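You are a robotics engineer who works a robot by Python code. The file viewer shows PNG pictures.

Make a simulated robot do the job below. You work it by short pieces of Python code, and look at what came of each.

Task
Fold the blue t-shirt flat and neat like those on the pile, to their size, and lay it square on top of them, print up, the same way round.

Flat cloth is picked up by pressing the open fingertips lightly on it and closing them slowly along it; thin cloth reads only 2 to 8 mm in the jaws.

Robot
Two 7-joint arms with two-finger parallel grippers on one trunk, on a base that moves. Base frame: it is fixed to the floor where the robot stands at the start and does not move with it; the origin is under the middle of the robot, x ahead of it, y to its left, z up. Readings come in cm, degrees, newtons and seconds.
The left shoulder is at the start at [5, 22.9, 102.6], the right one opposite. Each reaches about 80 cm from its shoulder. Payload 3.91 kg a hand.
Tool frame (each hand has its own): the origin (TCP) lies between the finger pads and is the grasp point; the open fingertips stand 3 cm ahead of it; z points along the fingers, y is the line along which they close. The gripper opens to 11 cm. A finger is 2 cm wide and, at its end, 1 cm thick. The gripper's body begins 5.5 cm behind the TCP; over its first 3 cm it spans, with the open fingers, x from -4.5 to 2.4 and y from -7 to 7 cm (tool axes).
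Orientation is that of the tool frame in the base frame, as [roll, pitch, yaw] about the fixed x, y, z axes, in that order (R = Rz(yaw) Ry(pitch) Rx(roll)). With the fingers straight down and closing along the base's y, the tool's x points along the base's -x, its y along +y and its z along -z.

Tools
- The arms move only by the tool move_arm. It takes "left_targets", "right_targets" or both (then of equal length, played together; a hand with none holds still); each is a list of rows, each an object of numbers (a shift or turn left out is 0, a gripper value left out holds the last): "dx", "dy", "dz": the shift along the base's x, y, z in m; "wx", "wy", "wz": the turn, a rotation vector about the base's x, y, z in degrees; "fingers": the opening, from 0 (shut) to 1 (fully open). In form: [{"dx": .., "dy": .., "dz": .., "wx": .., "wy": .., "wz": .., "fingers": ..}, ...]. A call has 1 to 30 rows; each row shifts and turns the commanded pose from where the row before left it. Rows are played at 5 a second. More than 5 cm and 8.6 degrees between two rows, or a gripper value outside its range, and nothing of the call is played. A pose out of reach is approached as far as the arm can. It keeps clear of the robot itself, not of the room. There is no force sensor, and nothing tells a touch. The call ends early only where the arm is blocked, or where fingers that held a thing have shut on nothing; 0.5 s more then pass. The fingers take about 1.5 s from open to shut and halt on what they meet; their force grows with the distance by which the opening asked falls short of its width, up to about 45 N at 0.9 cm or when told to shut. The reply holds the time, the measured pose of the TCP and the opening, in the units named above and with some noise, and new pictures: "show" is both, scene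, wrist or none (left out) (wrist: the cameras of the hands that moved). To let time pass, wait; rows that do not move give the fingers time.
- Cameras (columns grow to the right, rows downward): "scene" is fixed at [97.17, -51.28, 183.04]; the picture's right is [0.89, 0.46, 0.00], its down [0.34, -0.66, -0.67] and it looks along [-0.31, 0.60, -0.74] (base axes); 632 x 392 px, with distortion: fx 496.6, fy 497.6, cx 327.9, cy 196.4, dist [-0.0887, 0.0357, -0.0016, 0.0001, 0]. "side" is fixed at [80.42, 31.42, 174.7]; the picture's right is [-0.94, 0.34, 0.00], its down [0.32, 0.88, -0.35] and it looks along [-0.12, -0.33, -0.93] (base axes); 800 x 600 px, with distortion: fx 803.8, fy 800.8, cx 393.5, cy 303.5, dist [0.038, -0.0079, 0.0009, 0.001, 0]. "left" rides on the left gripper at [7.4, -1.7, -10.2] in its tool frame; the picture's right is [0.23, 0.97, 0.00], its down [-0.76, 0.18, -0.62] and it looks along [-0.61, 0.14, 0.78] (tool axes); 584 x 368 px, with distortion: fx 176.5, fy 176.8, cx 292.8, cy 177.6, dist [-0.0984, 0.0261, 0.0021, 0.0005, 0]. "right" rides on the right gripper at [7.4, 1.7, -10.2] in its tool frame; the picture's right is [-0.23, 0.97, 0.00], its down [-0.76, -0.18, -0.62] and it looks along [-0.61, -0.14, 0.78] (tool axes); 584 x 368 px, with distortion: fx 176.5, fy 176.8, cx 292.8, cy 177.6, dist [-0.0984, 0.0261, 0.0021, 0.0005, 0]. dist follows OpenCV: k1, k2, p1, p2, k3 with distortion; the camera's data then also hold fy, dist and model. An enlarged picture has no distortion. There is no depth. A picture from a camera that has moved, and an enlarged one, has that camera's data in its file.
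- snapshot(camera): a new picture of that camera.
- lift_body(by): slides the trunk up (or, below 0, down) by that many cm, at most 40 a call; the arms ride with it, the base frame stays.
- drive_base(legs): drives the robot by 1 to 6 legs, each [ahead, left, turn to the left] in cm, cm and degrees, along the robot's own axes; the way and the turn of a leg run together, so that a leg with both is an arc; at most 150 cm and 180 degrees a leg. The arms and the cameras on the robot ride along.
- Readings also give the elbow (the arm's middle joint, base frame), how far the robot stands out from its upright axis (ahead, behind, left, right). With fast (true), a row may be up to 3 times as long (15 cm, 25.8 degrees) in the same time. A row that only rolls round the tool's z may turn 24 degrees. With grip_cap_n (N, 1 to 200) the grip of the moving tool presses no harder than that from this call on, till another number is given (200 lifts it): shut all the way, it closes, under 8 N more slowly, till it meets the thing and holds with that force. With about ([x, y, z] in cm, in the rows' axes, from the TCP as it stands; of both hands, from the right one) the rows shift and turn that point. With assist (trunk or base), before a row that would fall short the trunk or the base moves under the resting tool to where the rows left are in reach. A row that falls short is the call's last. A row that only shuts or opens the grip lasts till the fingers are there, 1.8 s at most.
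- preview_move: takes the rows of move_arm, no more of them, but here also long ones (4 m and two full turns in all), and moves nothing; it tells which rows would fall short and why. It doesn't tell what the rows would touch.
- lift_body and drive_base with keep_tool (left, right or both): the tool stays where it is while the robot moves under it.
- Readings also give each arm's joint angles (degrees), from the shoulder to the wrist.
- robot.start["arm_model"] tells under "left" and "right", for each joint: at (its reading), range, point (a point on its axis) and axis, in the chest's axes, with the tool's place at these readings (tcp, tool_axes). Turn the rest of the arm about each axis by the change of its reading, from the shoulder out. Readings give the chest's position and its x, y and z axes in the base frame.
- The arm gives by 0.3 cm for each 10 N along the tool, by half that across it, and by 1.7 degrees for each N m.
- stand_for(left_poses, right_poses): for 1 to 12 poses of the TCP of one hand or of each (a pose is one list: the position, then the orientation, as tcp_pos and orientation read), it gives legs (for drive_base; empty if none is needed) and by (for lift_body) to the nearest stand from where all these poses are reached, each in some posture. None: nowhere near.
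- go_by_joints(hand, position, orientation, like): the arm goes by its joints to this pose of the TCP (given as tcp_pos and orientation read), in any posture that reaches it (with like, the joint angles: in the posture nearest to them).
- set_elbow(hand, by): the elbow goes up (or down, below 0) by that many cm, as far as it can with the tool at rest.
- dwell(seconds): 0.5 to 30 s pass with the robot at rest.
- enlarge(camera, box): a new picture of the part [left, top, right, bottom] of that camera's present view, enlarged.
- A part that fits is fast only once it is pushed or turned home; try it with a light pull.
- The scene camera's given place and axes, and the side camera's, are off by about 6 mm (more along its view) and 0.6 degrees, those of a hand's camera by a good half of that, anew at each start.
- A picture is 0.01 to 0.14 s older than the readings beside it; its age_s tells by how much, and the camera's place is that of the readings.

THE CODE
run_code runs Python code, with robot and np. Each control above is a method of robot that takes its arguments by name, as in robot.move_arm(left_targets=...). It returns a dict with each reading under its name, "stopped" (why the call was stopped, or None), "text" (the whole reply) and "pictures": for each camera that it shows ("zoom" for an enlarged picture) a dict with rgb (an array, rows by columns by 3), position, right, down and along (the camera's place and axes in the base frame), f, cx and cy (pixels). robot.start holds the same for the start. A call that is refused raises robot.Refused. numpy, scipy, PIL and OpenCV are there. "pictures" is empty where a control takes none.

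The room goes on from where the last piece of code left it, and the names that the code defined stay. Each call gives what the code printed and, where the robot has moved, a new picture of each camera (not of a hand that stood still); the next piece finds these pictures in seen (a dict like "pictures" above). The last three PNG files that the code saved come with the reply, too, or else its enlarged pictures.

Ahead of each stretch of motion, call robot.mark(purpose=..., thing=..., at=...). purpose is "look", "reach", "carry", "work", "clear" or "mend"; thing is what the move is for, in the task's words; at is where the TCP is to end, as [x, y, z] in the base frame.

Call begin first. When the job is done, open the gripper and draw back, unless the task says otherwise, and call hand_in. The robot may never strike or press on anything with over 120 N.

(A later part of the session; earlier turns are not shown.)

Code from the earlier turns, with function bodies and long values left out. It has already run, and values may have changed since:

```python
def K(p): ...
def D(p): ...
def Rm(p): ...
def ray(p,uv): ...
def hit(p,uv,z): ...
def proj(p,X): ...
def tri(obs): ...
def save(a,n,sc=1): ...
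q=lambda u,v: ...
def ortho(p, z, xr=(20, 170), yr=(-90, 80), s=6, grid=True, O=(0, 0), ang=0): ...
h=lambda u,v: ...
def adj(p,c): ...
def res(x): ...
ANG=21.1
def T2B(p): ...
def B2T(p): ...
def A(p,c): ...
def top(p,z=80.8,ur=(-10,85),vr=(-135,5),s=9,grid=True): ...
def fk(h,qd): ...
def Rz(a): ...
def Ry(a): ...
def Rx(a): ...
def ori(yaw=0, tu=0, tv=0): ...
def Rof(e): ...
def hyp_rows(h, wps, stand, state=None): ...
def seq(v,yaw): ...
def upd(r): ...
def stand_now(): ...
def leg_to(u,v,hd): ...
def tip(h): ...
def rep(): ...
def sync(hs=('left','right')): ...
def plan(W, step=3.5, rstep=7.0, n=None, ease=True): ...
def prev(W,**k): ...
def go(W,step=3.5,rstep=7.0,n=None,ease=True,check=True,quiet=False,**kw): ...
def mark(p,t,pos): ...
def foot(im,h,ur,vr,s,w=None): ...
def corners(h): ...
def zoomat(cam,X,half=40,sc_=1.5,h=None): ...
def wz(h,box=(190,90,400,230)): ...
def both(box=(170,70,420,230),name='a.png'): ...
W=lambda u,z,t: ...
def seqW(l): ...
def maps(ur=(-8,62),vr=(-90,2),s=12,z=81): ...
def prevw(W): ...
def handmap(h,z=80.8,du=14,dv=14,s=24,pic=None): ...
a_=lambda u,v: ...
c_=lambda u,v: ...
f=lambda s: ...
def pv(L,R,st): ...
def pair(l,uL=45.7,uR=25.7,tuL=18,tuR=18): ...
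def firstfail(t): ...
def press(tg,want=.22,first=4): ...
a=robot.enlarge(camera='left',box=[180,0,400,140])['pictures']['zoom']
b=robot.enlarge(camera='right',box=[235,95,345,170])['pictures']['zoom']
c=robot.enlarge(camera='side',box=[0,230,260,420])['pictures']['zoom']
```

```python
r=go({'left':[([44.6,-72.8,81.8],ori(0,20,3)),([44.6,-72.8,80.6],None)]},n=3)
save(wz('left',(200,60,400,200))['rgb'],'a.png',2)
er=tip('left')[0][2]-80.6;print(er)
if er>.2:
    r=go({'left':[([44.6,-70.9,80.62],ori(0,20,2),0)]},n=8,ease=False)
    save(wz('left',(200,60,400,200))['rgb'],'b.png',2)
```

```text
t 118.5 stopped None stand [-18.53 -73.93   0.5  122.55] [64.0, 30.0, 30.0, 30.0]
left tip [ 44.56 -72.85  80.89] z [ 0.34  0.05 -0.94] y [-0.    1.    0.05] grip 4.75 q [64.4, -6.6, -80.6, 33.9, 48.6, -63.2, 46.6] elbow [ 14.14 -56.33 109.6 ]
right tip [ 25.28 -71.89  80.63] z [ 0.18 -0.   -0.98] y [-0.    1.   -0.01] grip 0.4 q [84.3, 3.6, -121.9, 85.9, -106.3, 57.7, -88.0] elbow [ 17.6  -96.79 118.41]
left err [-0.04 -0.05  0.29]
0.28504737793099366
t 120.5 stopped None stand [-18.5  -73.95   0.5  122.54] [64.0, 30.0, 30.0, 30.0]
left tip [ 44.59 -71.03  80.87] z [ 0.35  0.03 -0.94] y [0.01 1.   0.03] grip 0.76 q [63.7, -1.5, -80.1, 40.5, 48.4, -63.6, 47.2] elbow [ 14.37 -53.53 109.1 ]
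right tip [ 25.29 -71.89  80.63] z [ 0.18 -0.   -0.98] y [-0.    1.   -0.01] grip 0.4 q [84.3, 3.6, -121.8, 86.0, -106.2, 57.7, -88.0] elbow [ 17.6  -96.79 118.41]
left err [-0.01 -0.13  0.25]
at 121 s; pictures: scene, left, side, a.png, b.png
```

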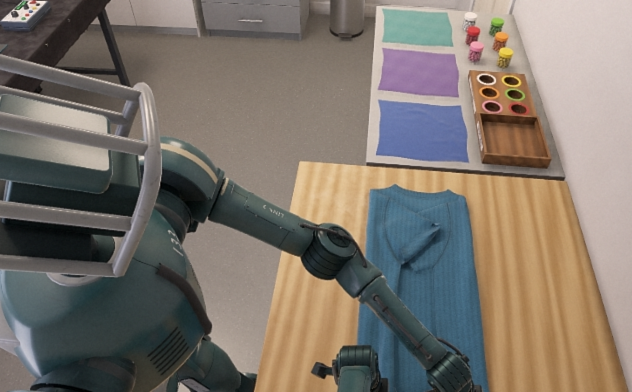

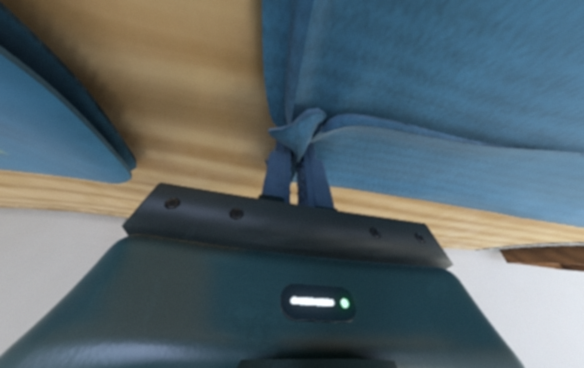

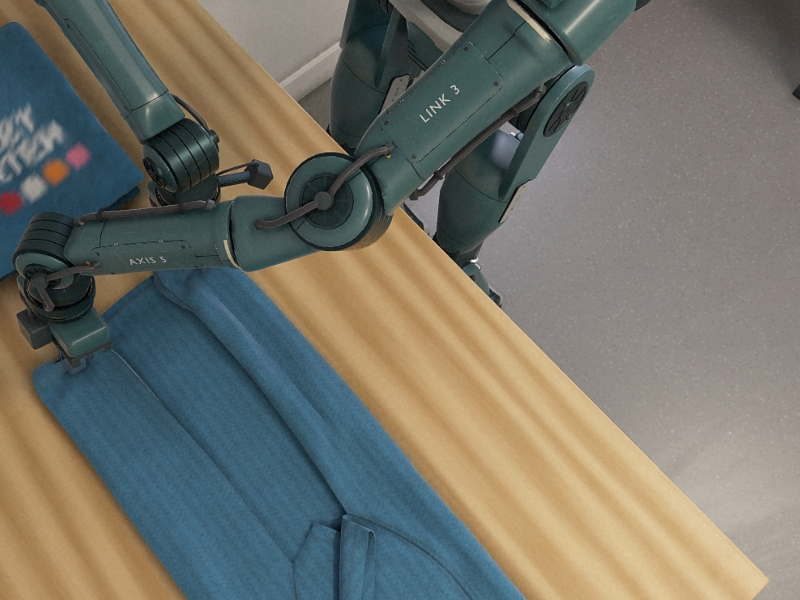

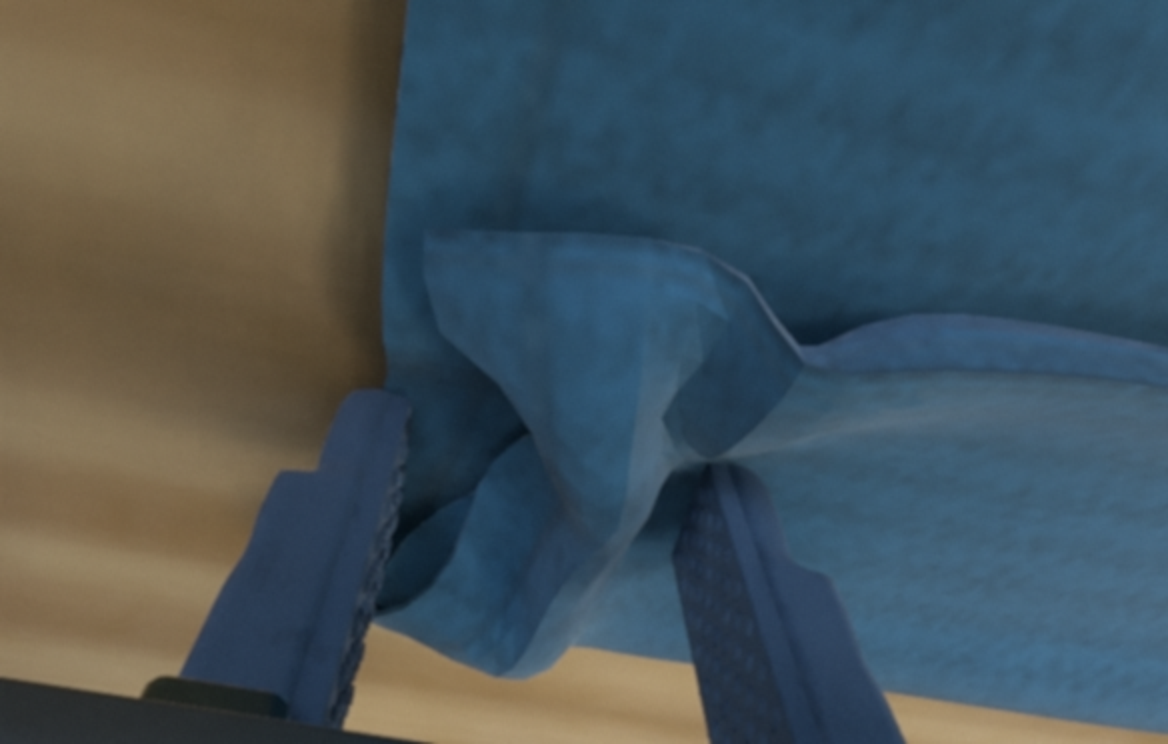

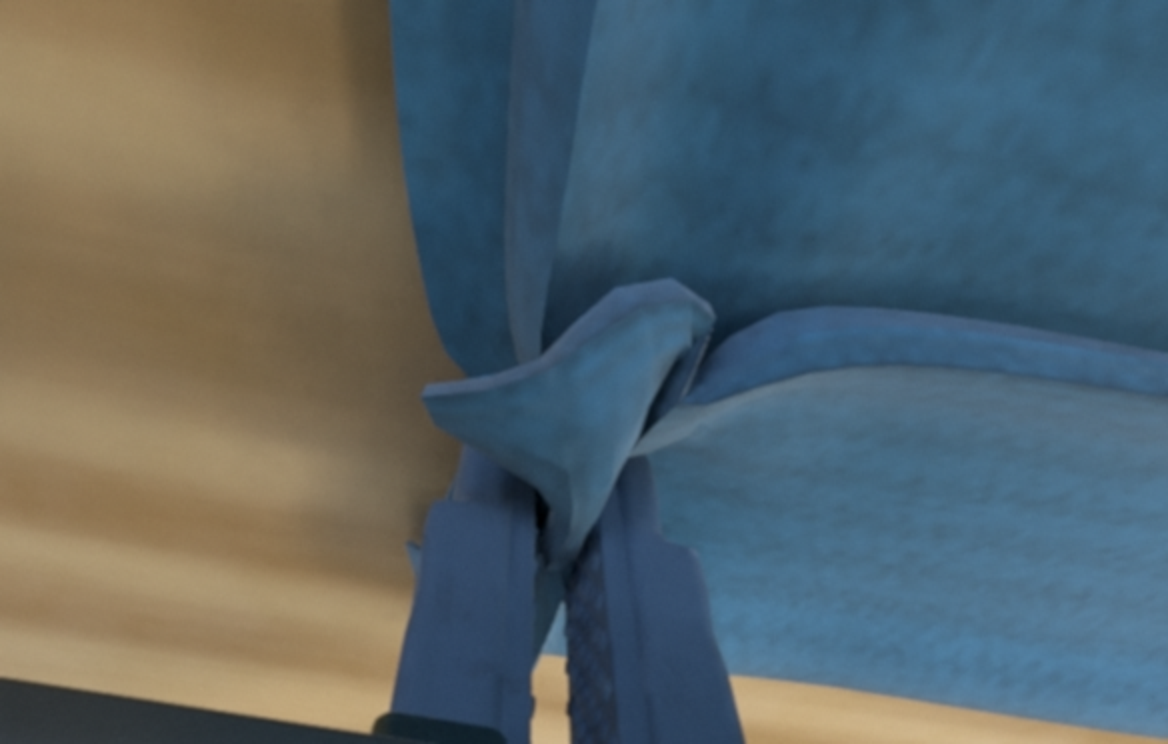

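```python
mark('work','hem of the blue t-shirt',[44.7,-66,91.5])
r=go({'left':[([44.7,-69.6,85],ori(0,20,0)),([44.8,-66.2,91.0],ori(0,20,0))],'right':[([25.25,-70.3,85],ori(0,10,0)),([25.2,-66.2,91.6],ori(0,10,0))]},step=2.2)
both((140,0,440,230))
```

```text
t 122.6 stopped None stand [-18.4  -73.92   0.5  122.52] [64.0, 30.0, 35.0, 30.0]
left tip [ 44.76 -66.16  91.01] z [ 0.34  0.   -0.94] y [0. 1. 0.] grip 0.68 q [70.6, 13.4, -76.2, 63.0, 54.1, -75.8, 49.0] elbow [ 15.44 -45.45 112.79]
right tip [ 25.15 -66.19  91.7 ] z [ 0.17 -0.   -0.98] y [-0.  1. -0.] grip 0.4 q [94.3, -1.3, -111.6, 86.8, -94.8, 68.5, -89.6] elbow [ 17.7  -94.03 124.09]
left err [-0.04  0.04  0.01]
right err [-0.05  0.01  0.1 ]
at 123 s; pictures: scene, right, left, side, a.png
```

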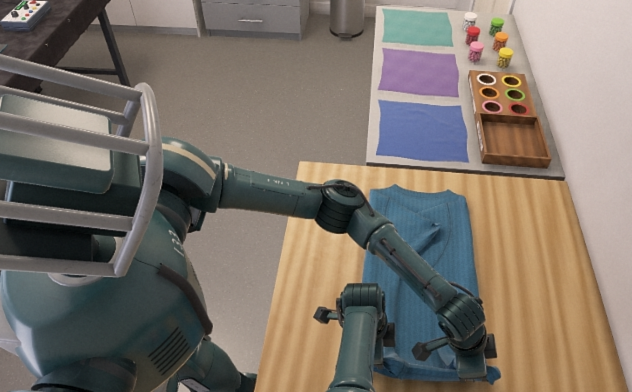

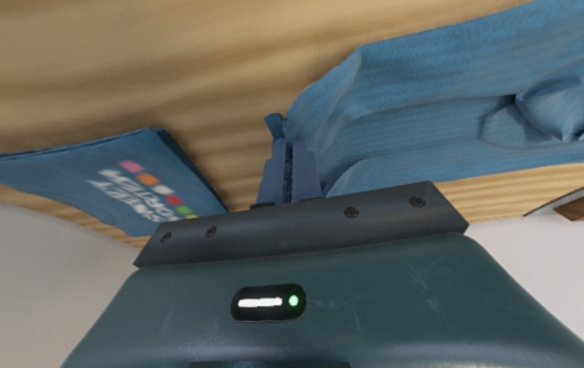

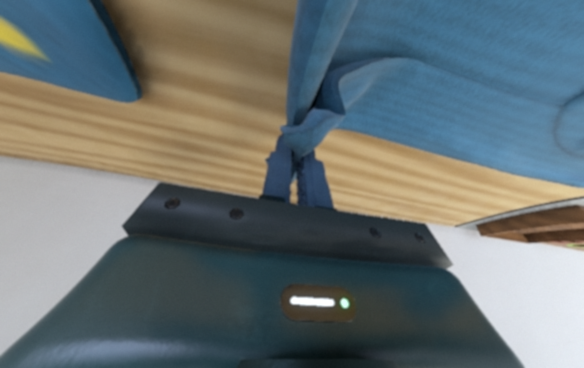

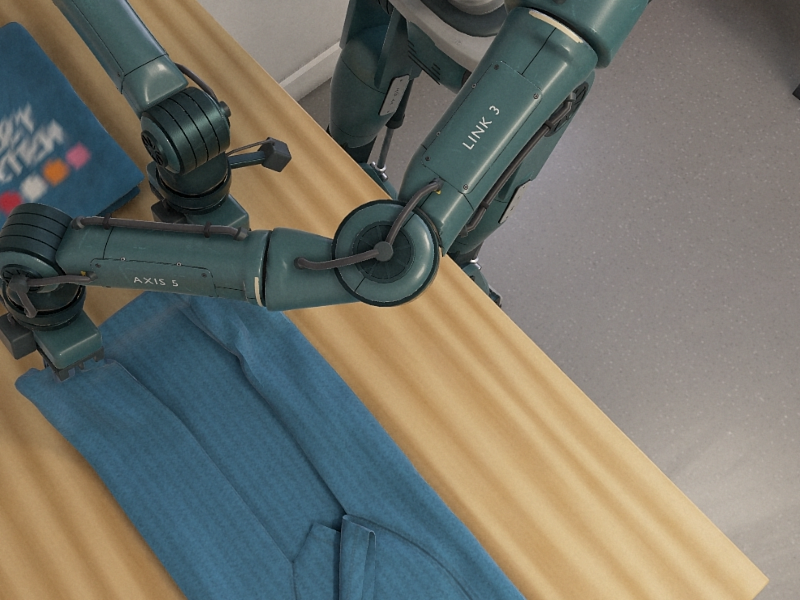

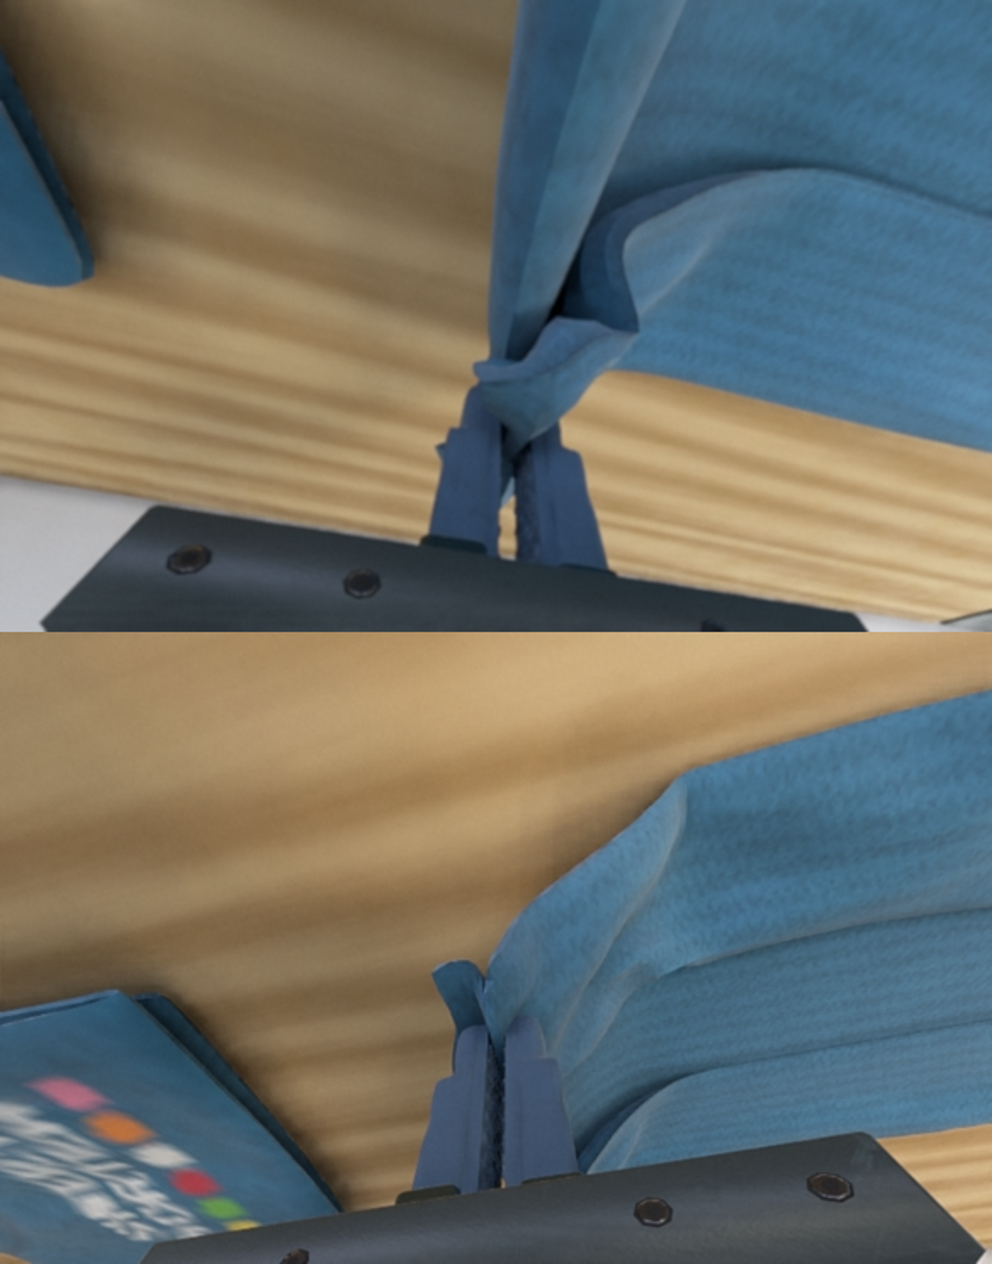

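```python
mark('work','hem of the blue t-shirt',[44.7,-46,91.5])
r=upd(robot.drive_base(legs=[leg_to(-18.5,-54,0.3)]));sync();rep()
save(robot.enlarge(camera='right',box=[200,20,584,240])['pictures']['zoom']['rgb'],'a.png',2)
save(zoomat('scene',[35,-35,84],80,1.4)[0],'b.png')
```

```text
t 125.5 stopped None stand [-18.52 -53.48   0.2  122.49] [64.0, 30.0, 35.0, 30.0]
left tip [ 44.68 -45.95  91.  ] z [ 0.34 -0.   -0.94] y [0. 1. 0.] grip 0.68 q [70.6, 13.3, -76.2, 62.8, 54.1, -75.8, 48.9] elbow [ 15.4 -25.2 112.8]
right tip [ 25.05 -45.9   91.67] z [ 0.17 -0.   -0.98] y [ 0.  1. -0.] grip 0.4 q [94.2, -1.3, -111.6, 86.8, -94.9, 68.5, -89.6] elbow [ 17.49 -73.69 124.11]
at 126 s; pictures: scene, right, left, side, a.png, b.png
```

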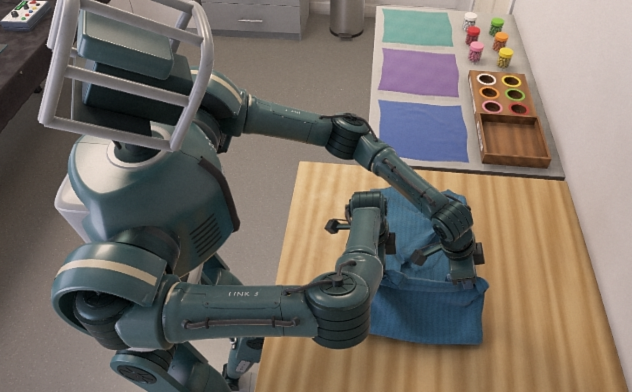

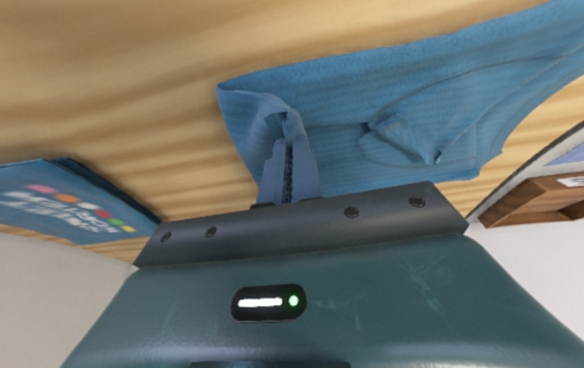

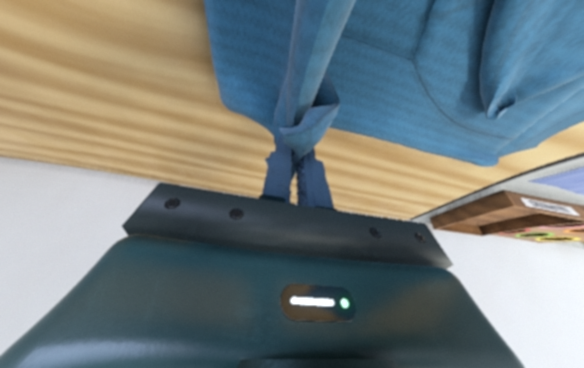

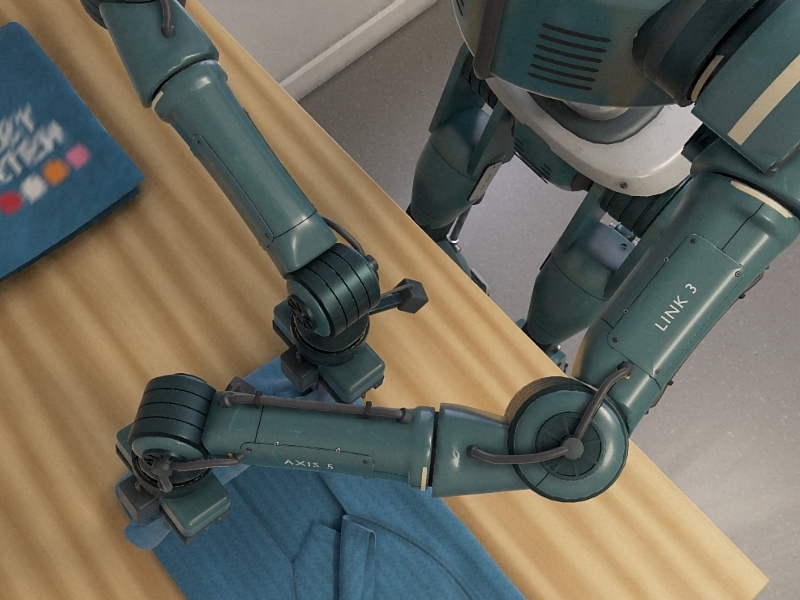

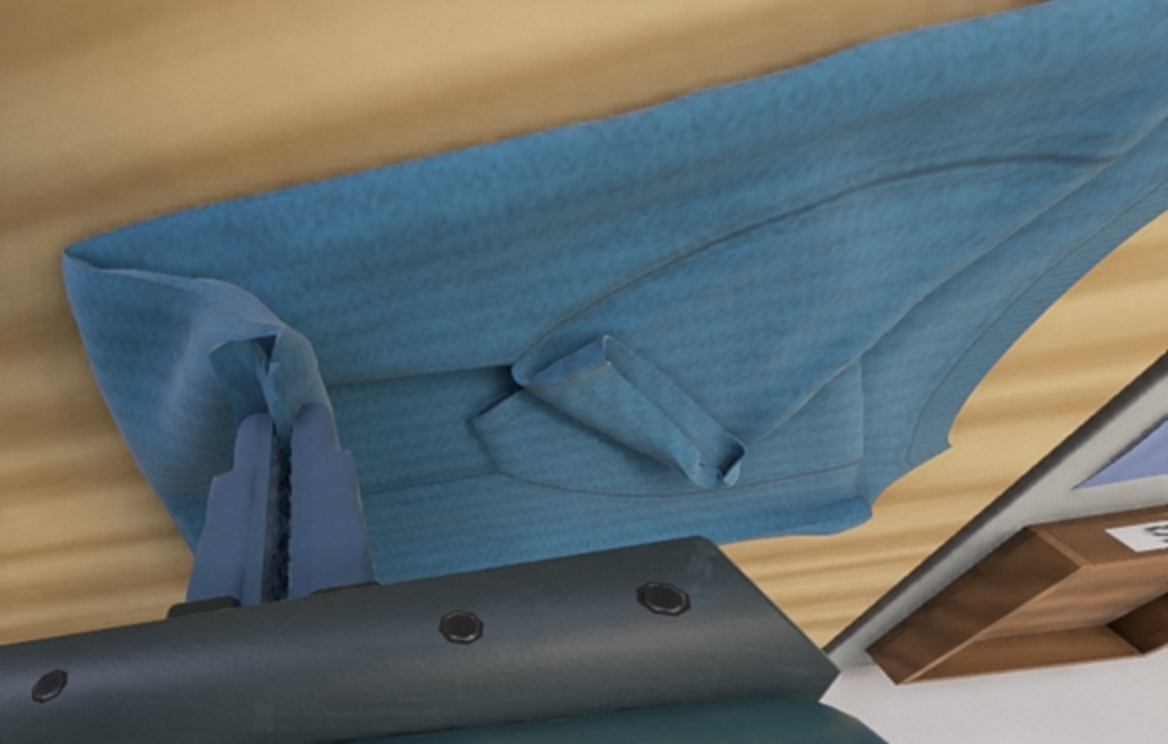

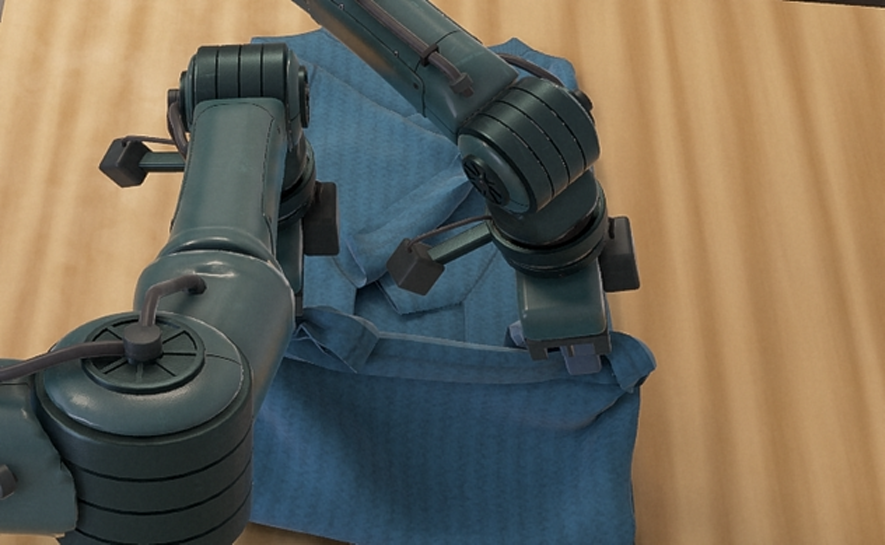

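```python
mark('work','hem of the blue t-shirt',[44.7,-27.5,96])
r=go({'left':[([44.75,-51.2,95.5],ori(0,20,0))],'right':[([25.15,-50.8,96.2],ori(0,10,0))]},step=2.2,quiet=True)
r=upd(robot.drive_base(legs=[leg_to(-18.5,-30.3,0.2)]));sync();rep()
save(robot.enlarge(camera='right',box=[130,20,514,240])['pictures']['zoom']['rgb'],'a.png',2)
save(zoomat('scene',[35,-28,84],70,1.4)[0],'b.png')
```

```text
left err [ 0.01  0.02 -0.05]
right err [ 0.   -0.   -0.03]
t 130.2 stopped None stand [-18.55 -30.3    0.4  122.52] [64.0, 30.0, 31.0, 32.0]
left tip [ 44.72 -27.96  95.44] z [ 0.34 -0.   -0.94] y [ 0.  1. -0.] grip 0.68 q [74.9, 5.4, -74.6, 58.2, 54.5, -80.6, 50.5] elbow [ 16.4   -6.28 114.9 ]
right tip [ 25.1  -27.59  96.21] z [ 0.17 -0.   -0.99] y [ 0.  1. -0.] grip 0.4 q [100.0, 8.7, -109.3, 97.0, -92.3, 71.0, -90.9] elbow [ 17.19 -55.9  127.21]
at 131 s; pictures: scene, right, left, side, a.png, b.png
```

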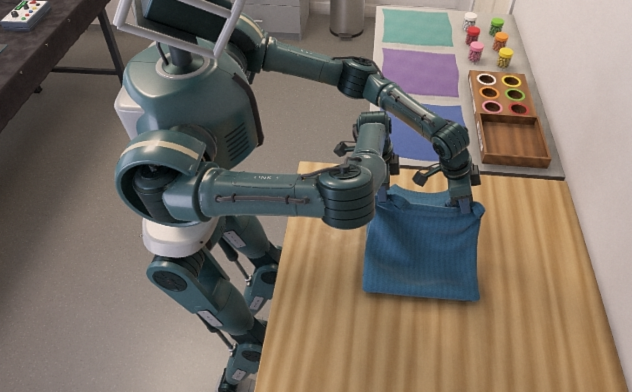

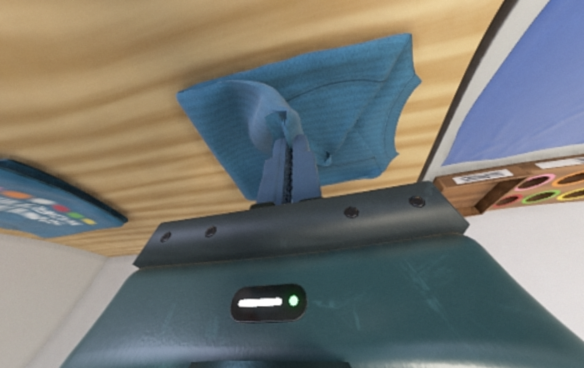

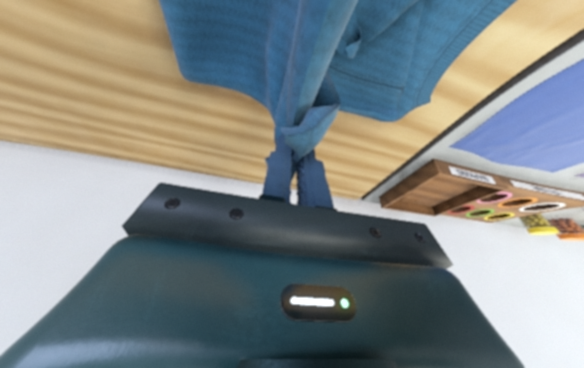

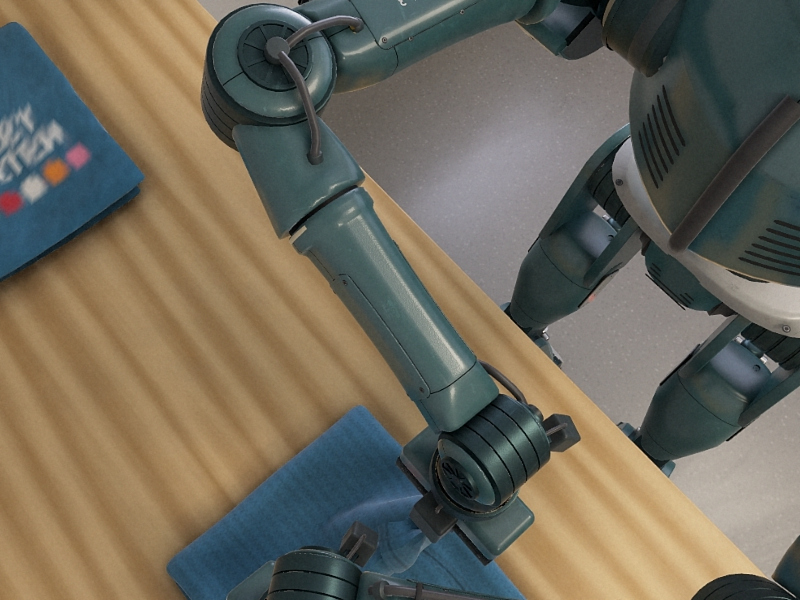

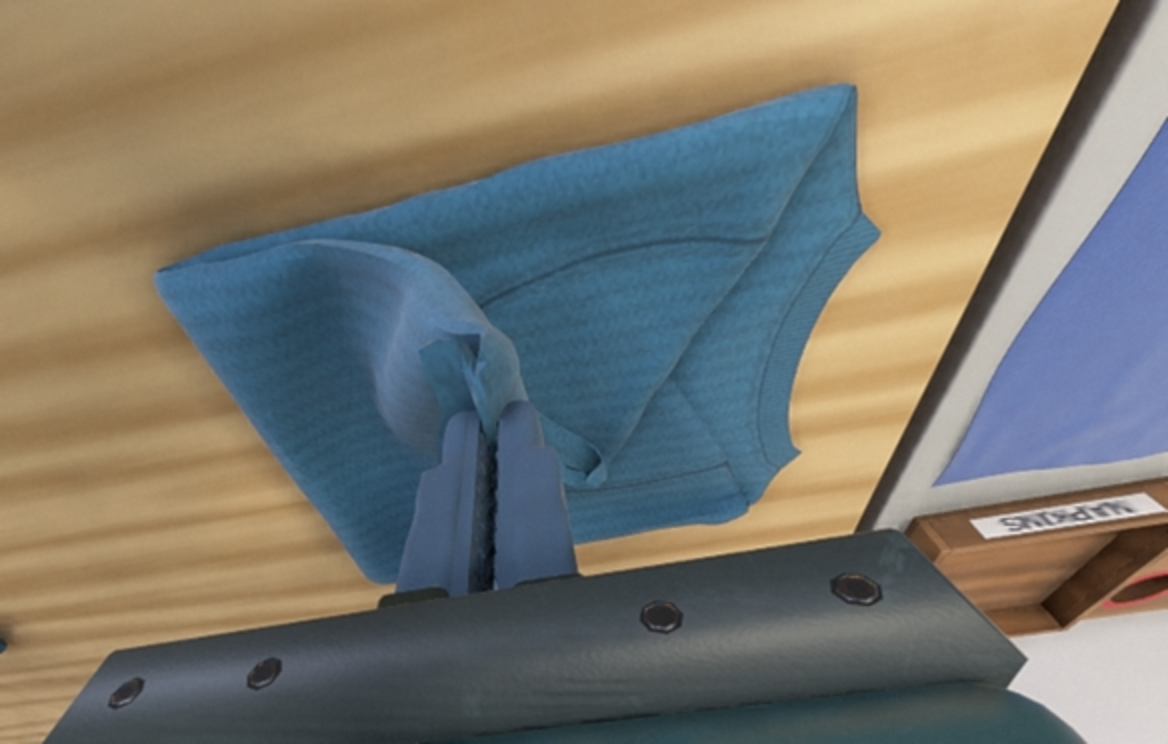

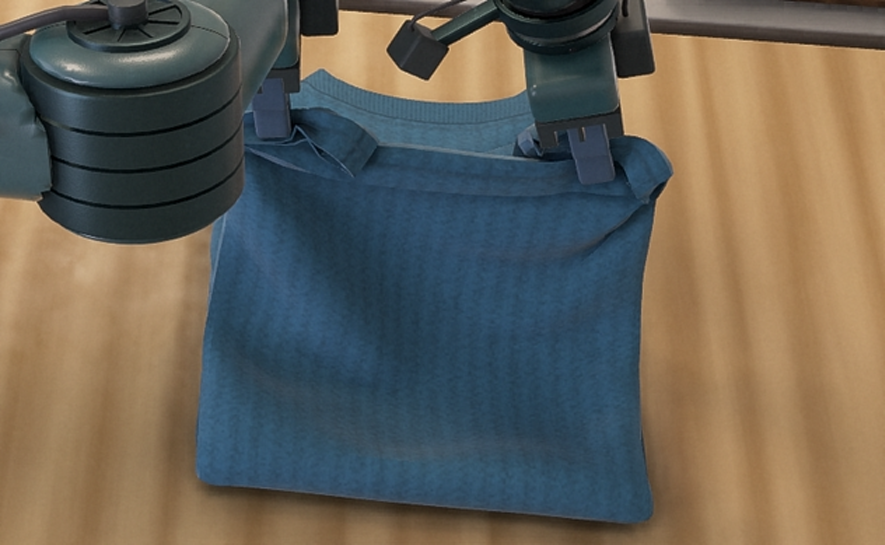

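```python
b=robot.snapshot(camera='side')['pictures']['side']
print([B2T(p) for p in hit(A(b,'side'),[(361,405),(168,566)],82)])
mark('work','hem of the blue t-shirt',[44.7,-16,83.3])
r=go({'left':[([44.7,-21.5,89],ori(0,20,0)),([44.7,-16.3,83.6],ori(0,20,0))],'right':[([25.15,-20.8,89.3],ori(0,11,0)),([25.15,-15.3,83.4],ori(0,12,0))]},step=2.0)
maps(z=82,ur=(10,56),vr=(-56,2),s=16)
save(robot.enlarge(camera='right',box=[60,0,480,240])['pictures']['zoom']['rgb'],'c.png',2)
```

```text
[array([ 21.21, -43.68,  82.  ]), array([ 48.54, -43.84,  82.  ])]
t 133.2 stopped None stand [-18.55 -30.31   0.4  122.56] [64.0, 30.0, 38.0, 30.0]
left tip [ 44.65 -16.26  83.62] z [ 0.34 -0.   -0.94] y [ 0.  1. -0.] grip 0.72 q [63.4, 19.4, -76.4, 60.6, 52.3, -66.3, 43.5] elbow [ 13.18   1.28 109.61]
right tip [ 25.12 -15.35  83.43] z [ 0.21  0.   -0.98] y [-0.  1.  0.] grip 0.4 q [81.7, -17.0, -116.2, 64.4, -100.2, 64.1, -91.4] elbow [ 15.17 -42.26 117.51]
left err [-0.05  0.04  0.02]
right err [-0.03 -0.05  0.03]
at 134 s; pictures: scene, right, left, side, a.png, b.png, c.png
```

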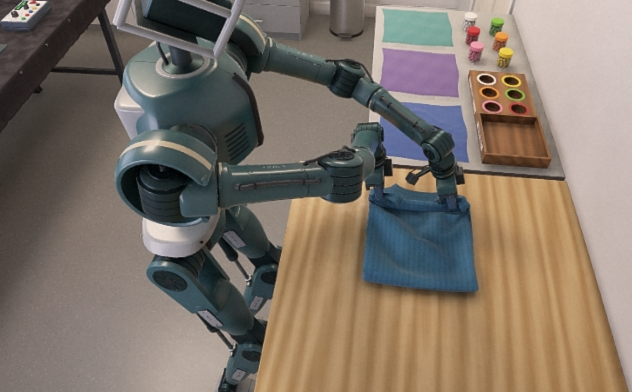

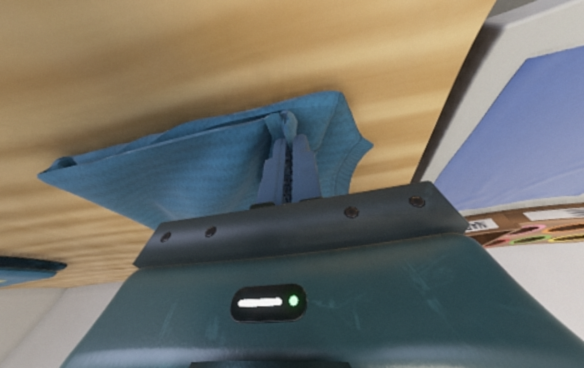

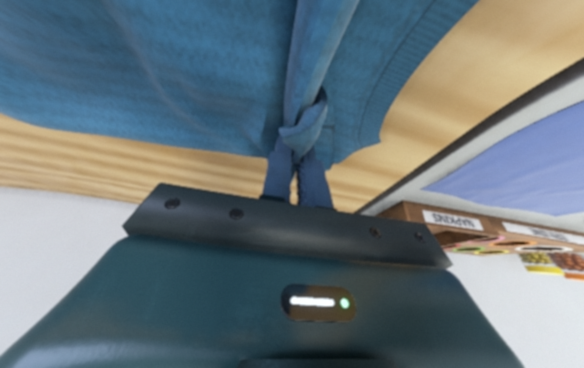

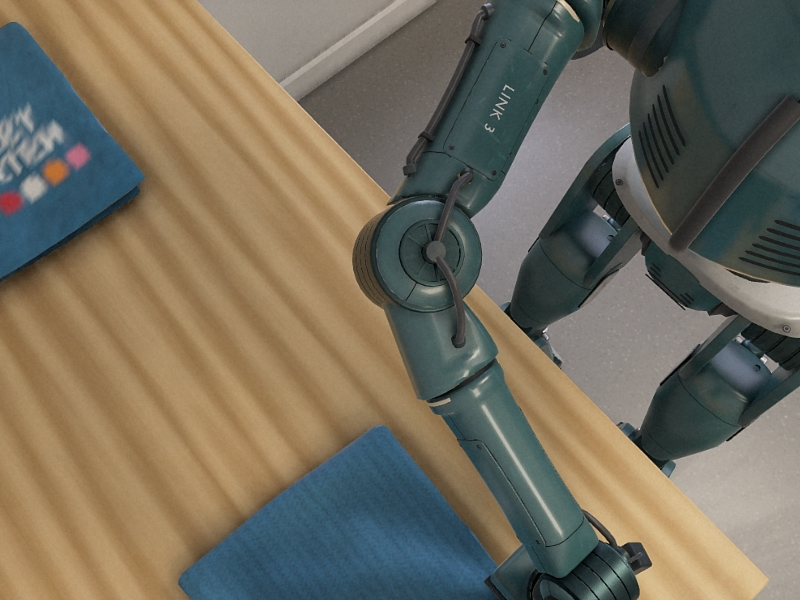

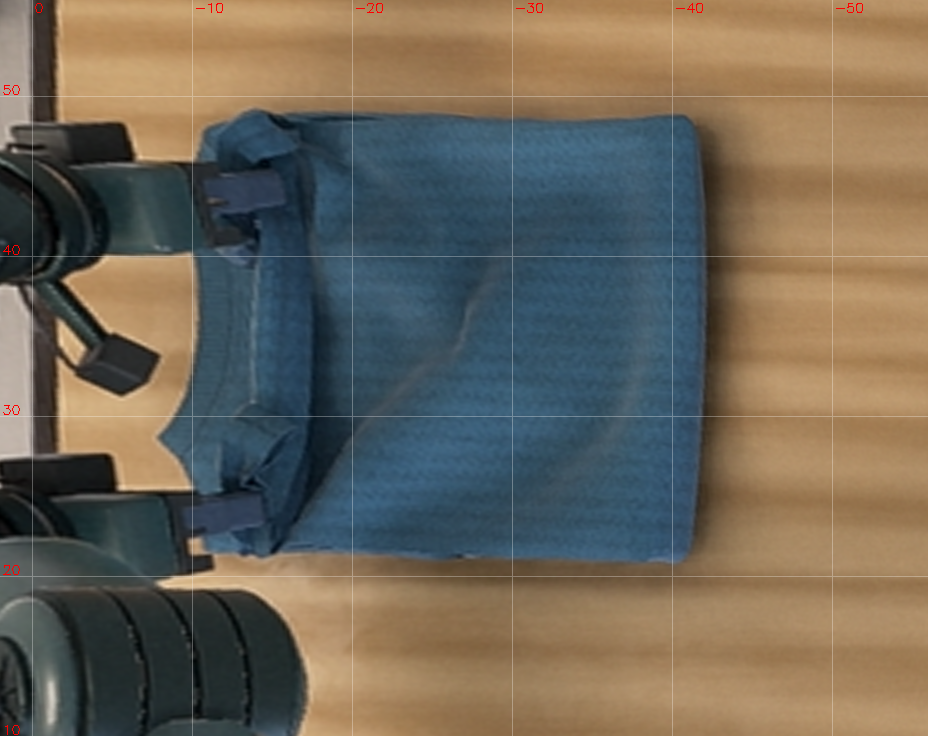

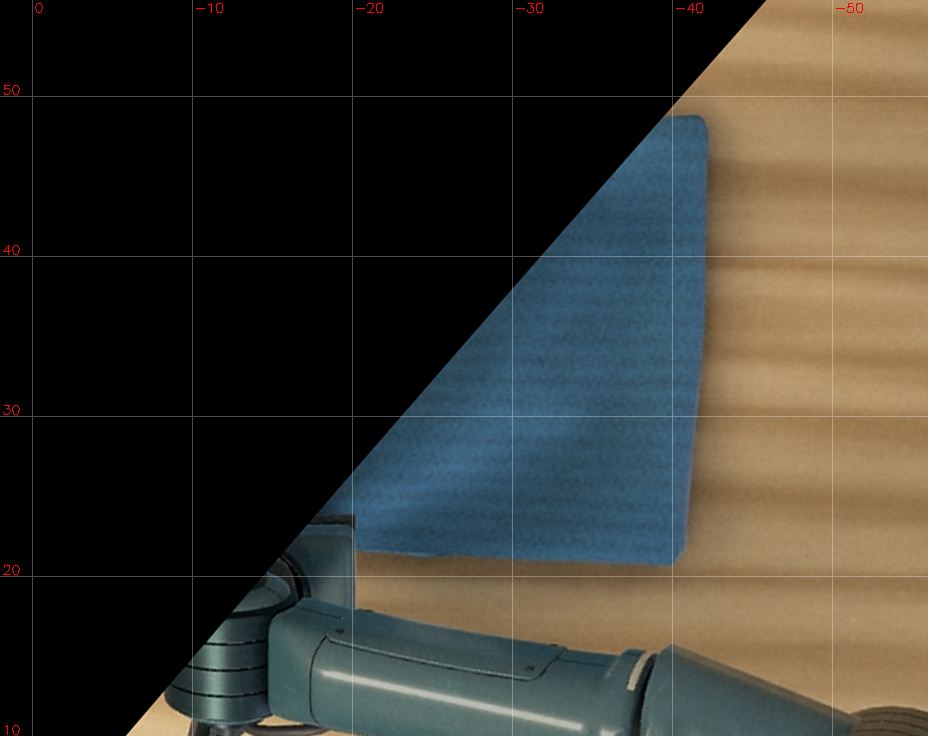

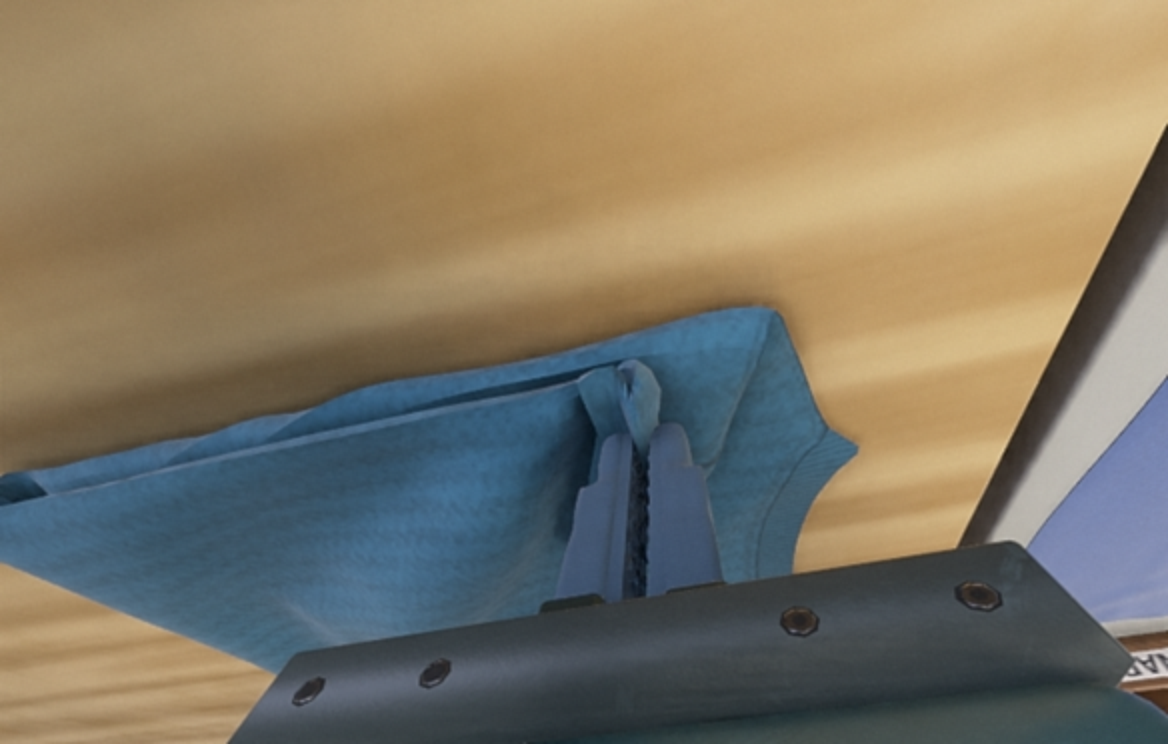

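```python
r=go({'left':[([44.7,-15.0,83.4],None)],'right':[([25.15,-15.3,83.3],None)]},n=2,quiet=True)
mark('clear','hem of the blue t-shirt',[44.7,-18,93])
r=go({'left':[([44.7,-14.3,83.9],None,.45)],'right':[([25.15,-14.6,83.8],None,.45)]},n=4,ease=False,quiet=True)
r=go({'left':[([44.7,-14.5,88],None),([44.7,-19,93],None)],'right':[([25.15,-14.8,88],None),([25.15,-19,93],None)]},step=3)
save(zoomat('scene',[35,-25,82],62,1.6)[0],'a.png')
save(robot.enlarge(camera='right',box=[100,0,480,230])['pictures']['zoom']['rgb'],'b.png',2)
```

```text
left err [-0.01 -0.03  0.  ]
right err [-0.04  0.08  0.02]
left err [0.   0.01 0.03]
right err [ 0.01 -0.05  0.01]
t 141.1 stopped None stand [-18.55 -30.3    0.4  122.52] [64.0, 30.0, 38.0, 30.0]
left tip [ 44.68 -19.05  93.  ] z [ 0.34 -0.   -0.94] y [0. 1. 0.] grip 5.0 q [71.4, 19.1, -74.4, 67.7, 55.8, -77.7, 46.8] elbow [ 14.84   1.07 113.49]
right tip [ 25.15 -19.02  93.01] z [ 0.2   0.   -0.98] y [-0.  1.  0.] grip 4.97 q [93.9, -6.8, -109.2, 81.5, -95.4, 70.8, -89.1] elbow [ 17.02 -47.48 123.9 ]
left err [-0.02 -0.05  0.  ]
right err [ 0.   -0.02  0.01]
at 141 s; pictures: scene, right, left, side, a.png, b.png
```

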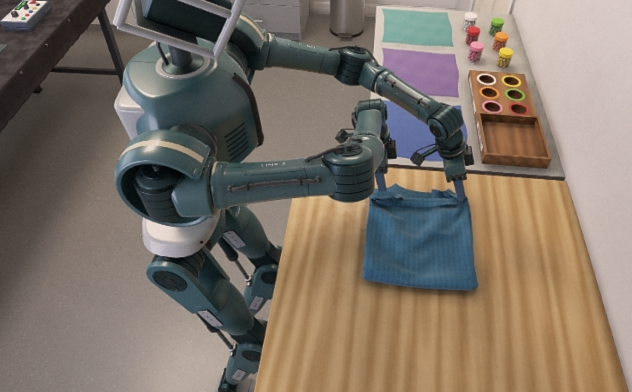

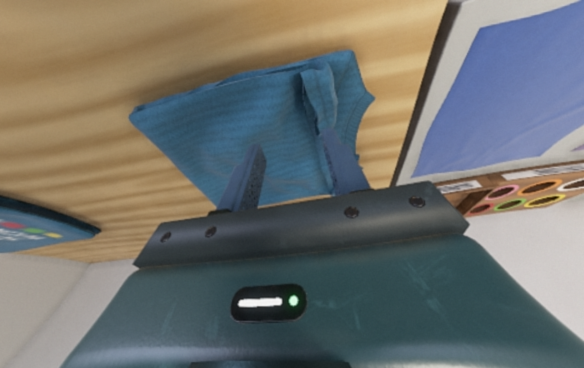

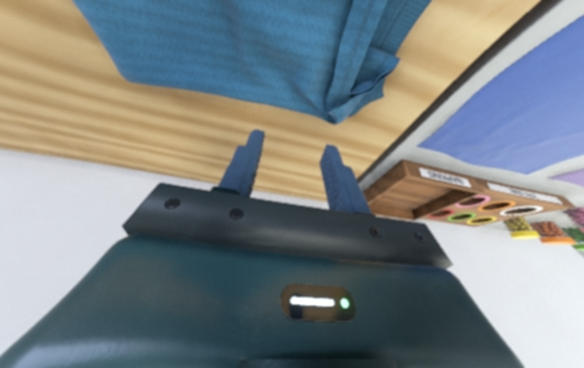

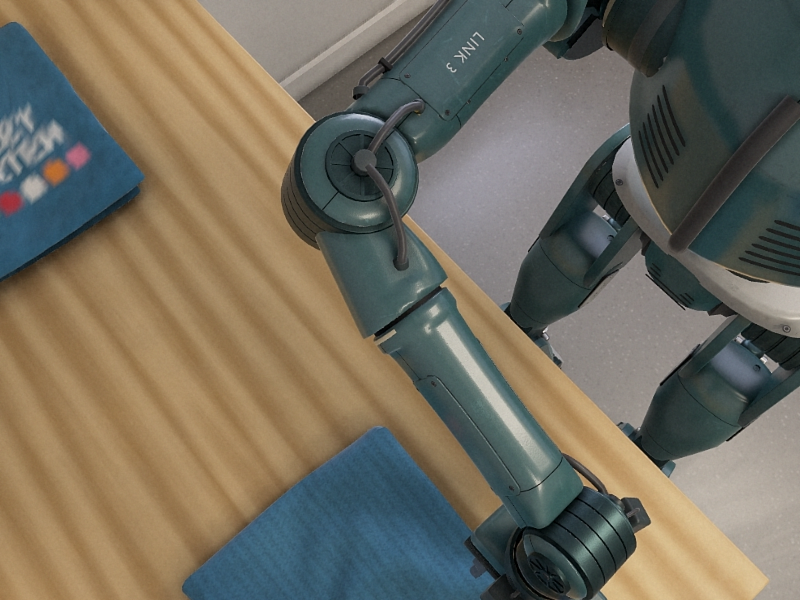

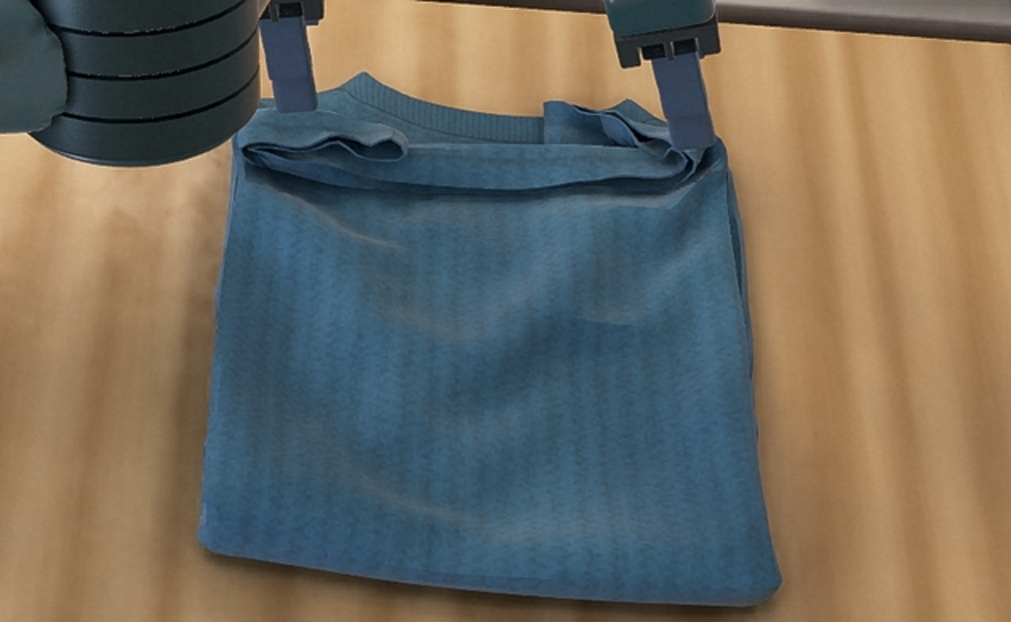

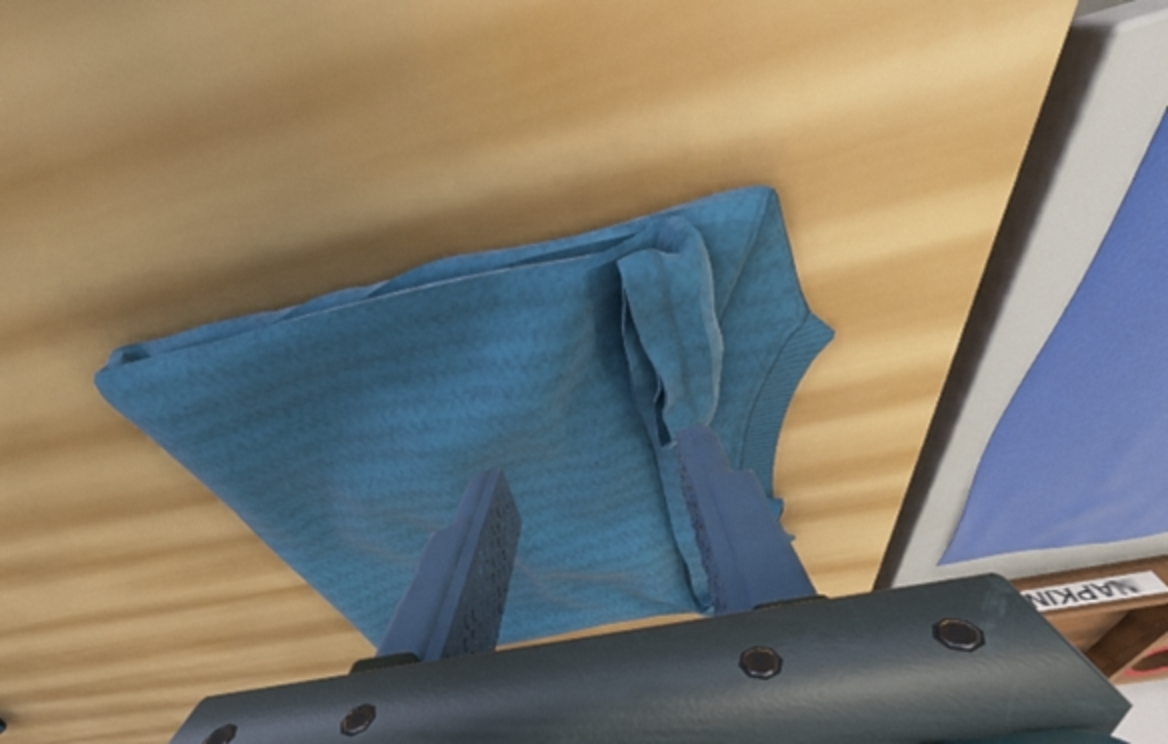

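```python
zS=zoomat('scene',[35,-25,82],62,1.6)[1]
zr_=robot.enlarge(camera='right',box=[100,0,480,230])['pictures']['zoom']
zl=robot.enlarge(camera='left',box=[100,0,440,160])['pictures']['zoom'];save(zl['rgb'],'b.png',2.2)
zr2=dict(zr_);zr2['position']=np.array(zr_['position'])+Rz(ANG)@np.array([-.4,.3,0])
for nm,p1,p2 in [('collar tip',(363,71),(834,337)),('hook corner',(243,153),(616,262)),('flap corner',(405,155),(667,445)),('near nose',(201,540),(96,378))]:
    X,r=tri([(zS,f(1.6)(*p1)),(zr2,f(2)(*p2))]);print(nm,B2T(X),round(r[0],2))
save(np.hstack([top(zS,83,(16,54),(-46,-2),16),top(zr2,83,(16,54),(-46,-2),16)]),'a.png')
c=robot.enlarge(camera='right',box=[120,70,220,150])['pictures']['zoom'];save(c['rgb'],'c.png',2)
```

```text
collar tip [28.71 -6.9  80.97] 0.05
hook corner [ 21.94 -16.71  83.91] 0.09
flap corner [ 30.77 -15.78  83.79] 0.04
near nose [ 21.24 -40.6   82.33] 0.11
at 141 s; pictures: b.png, a.png, c.png
```

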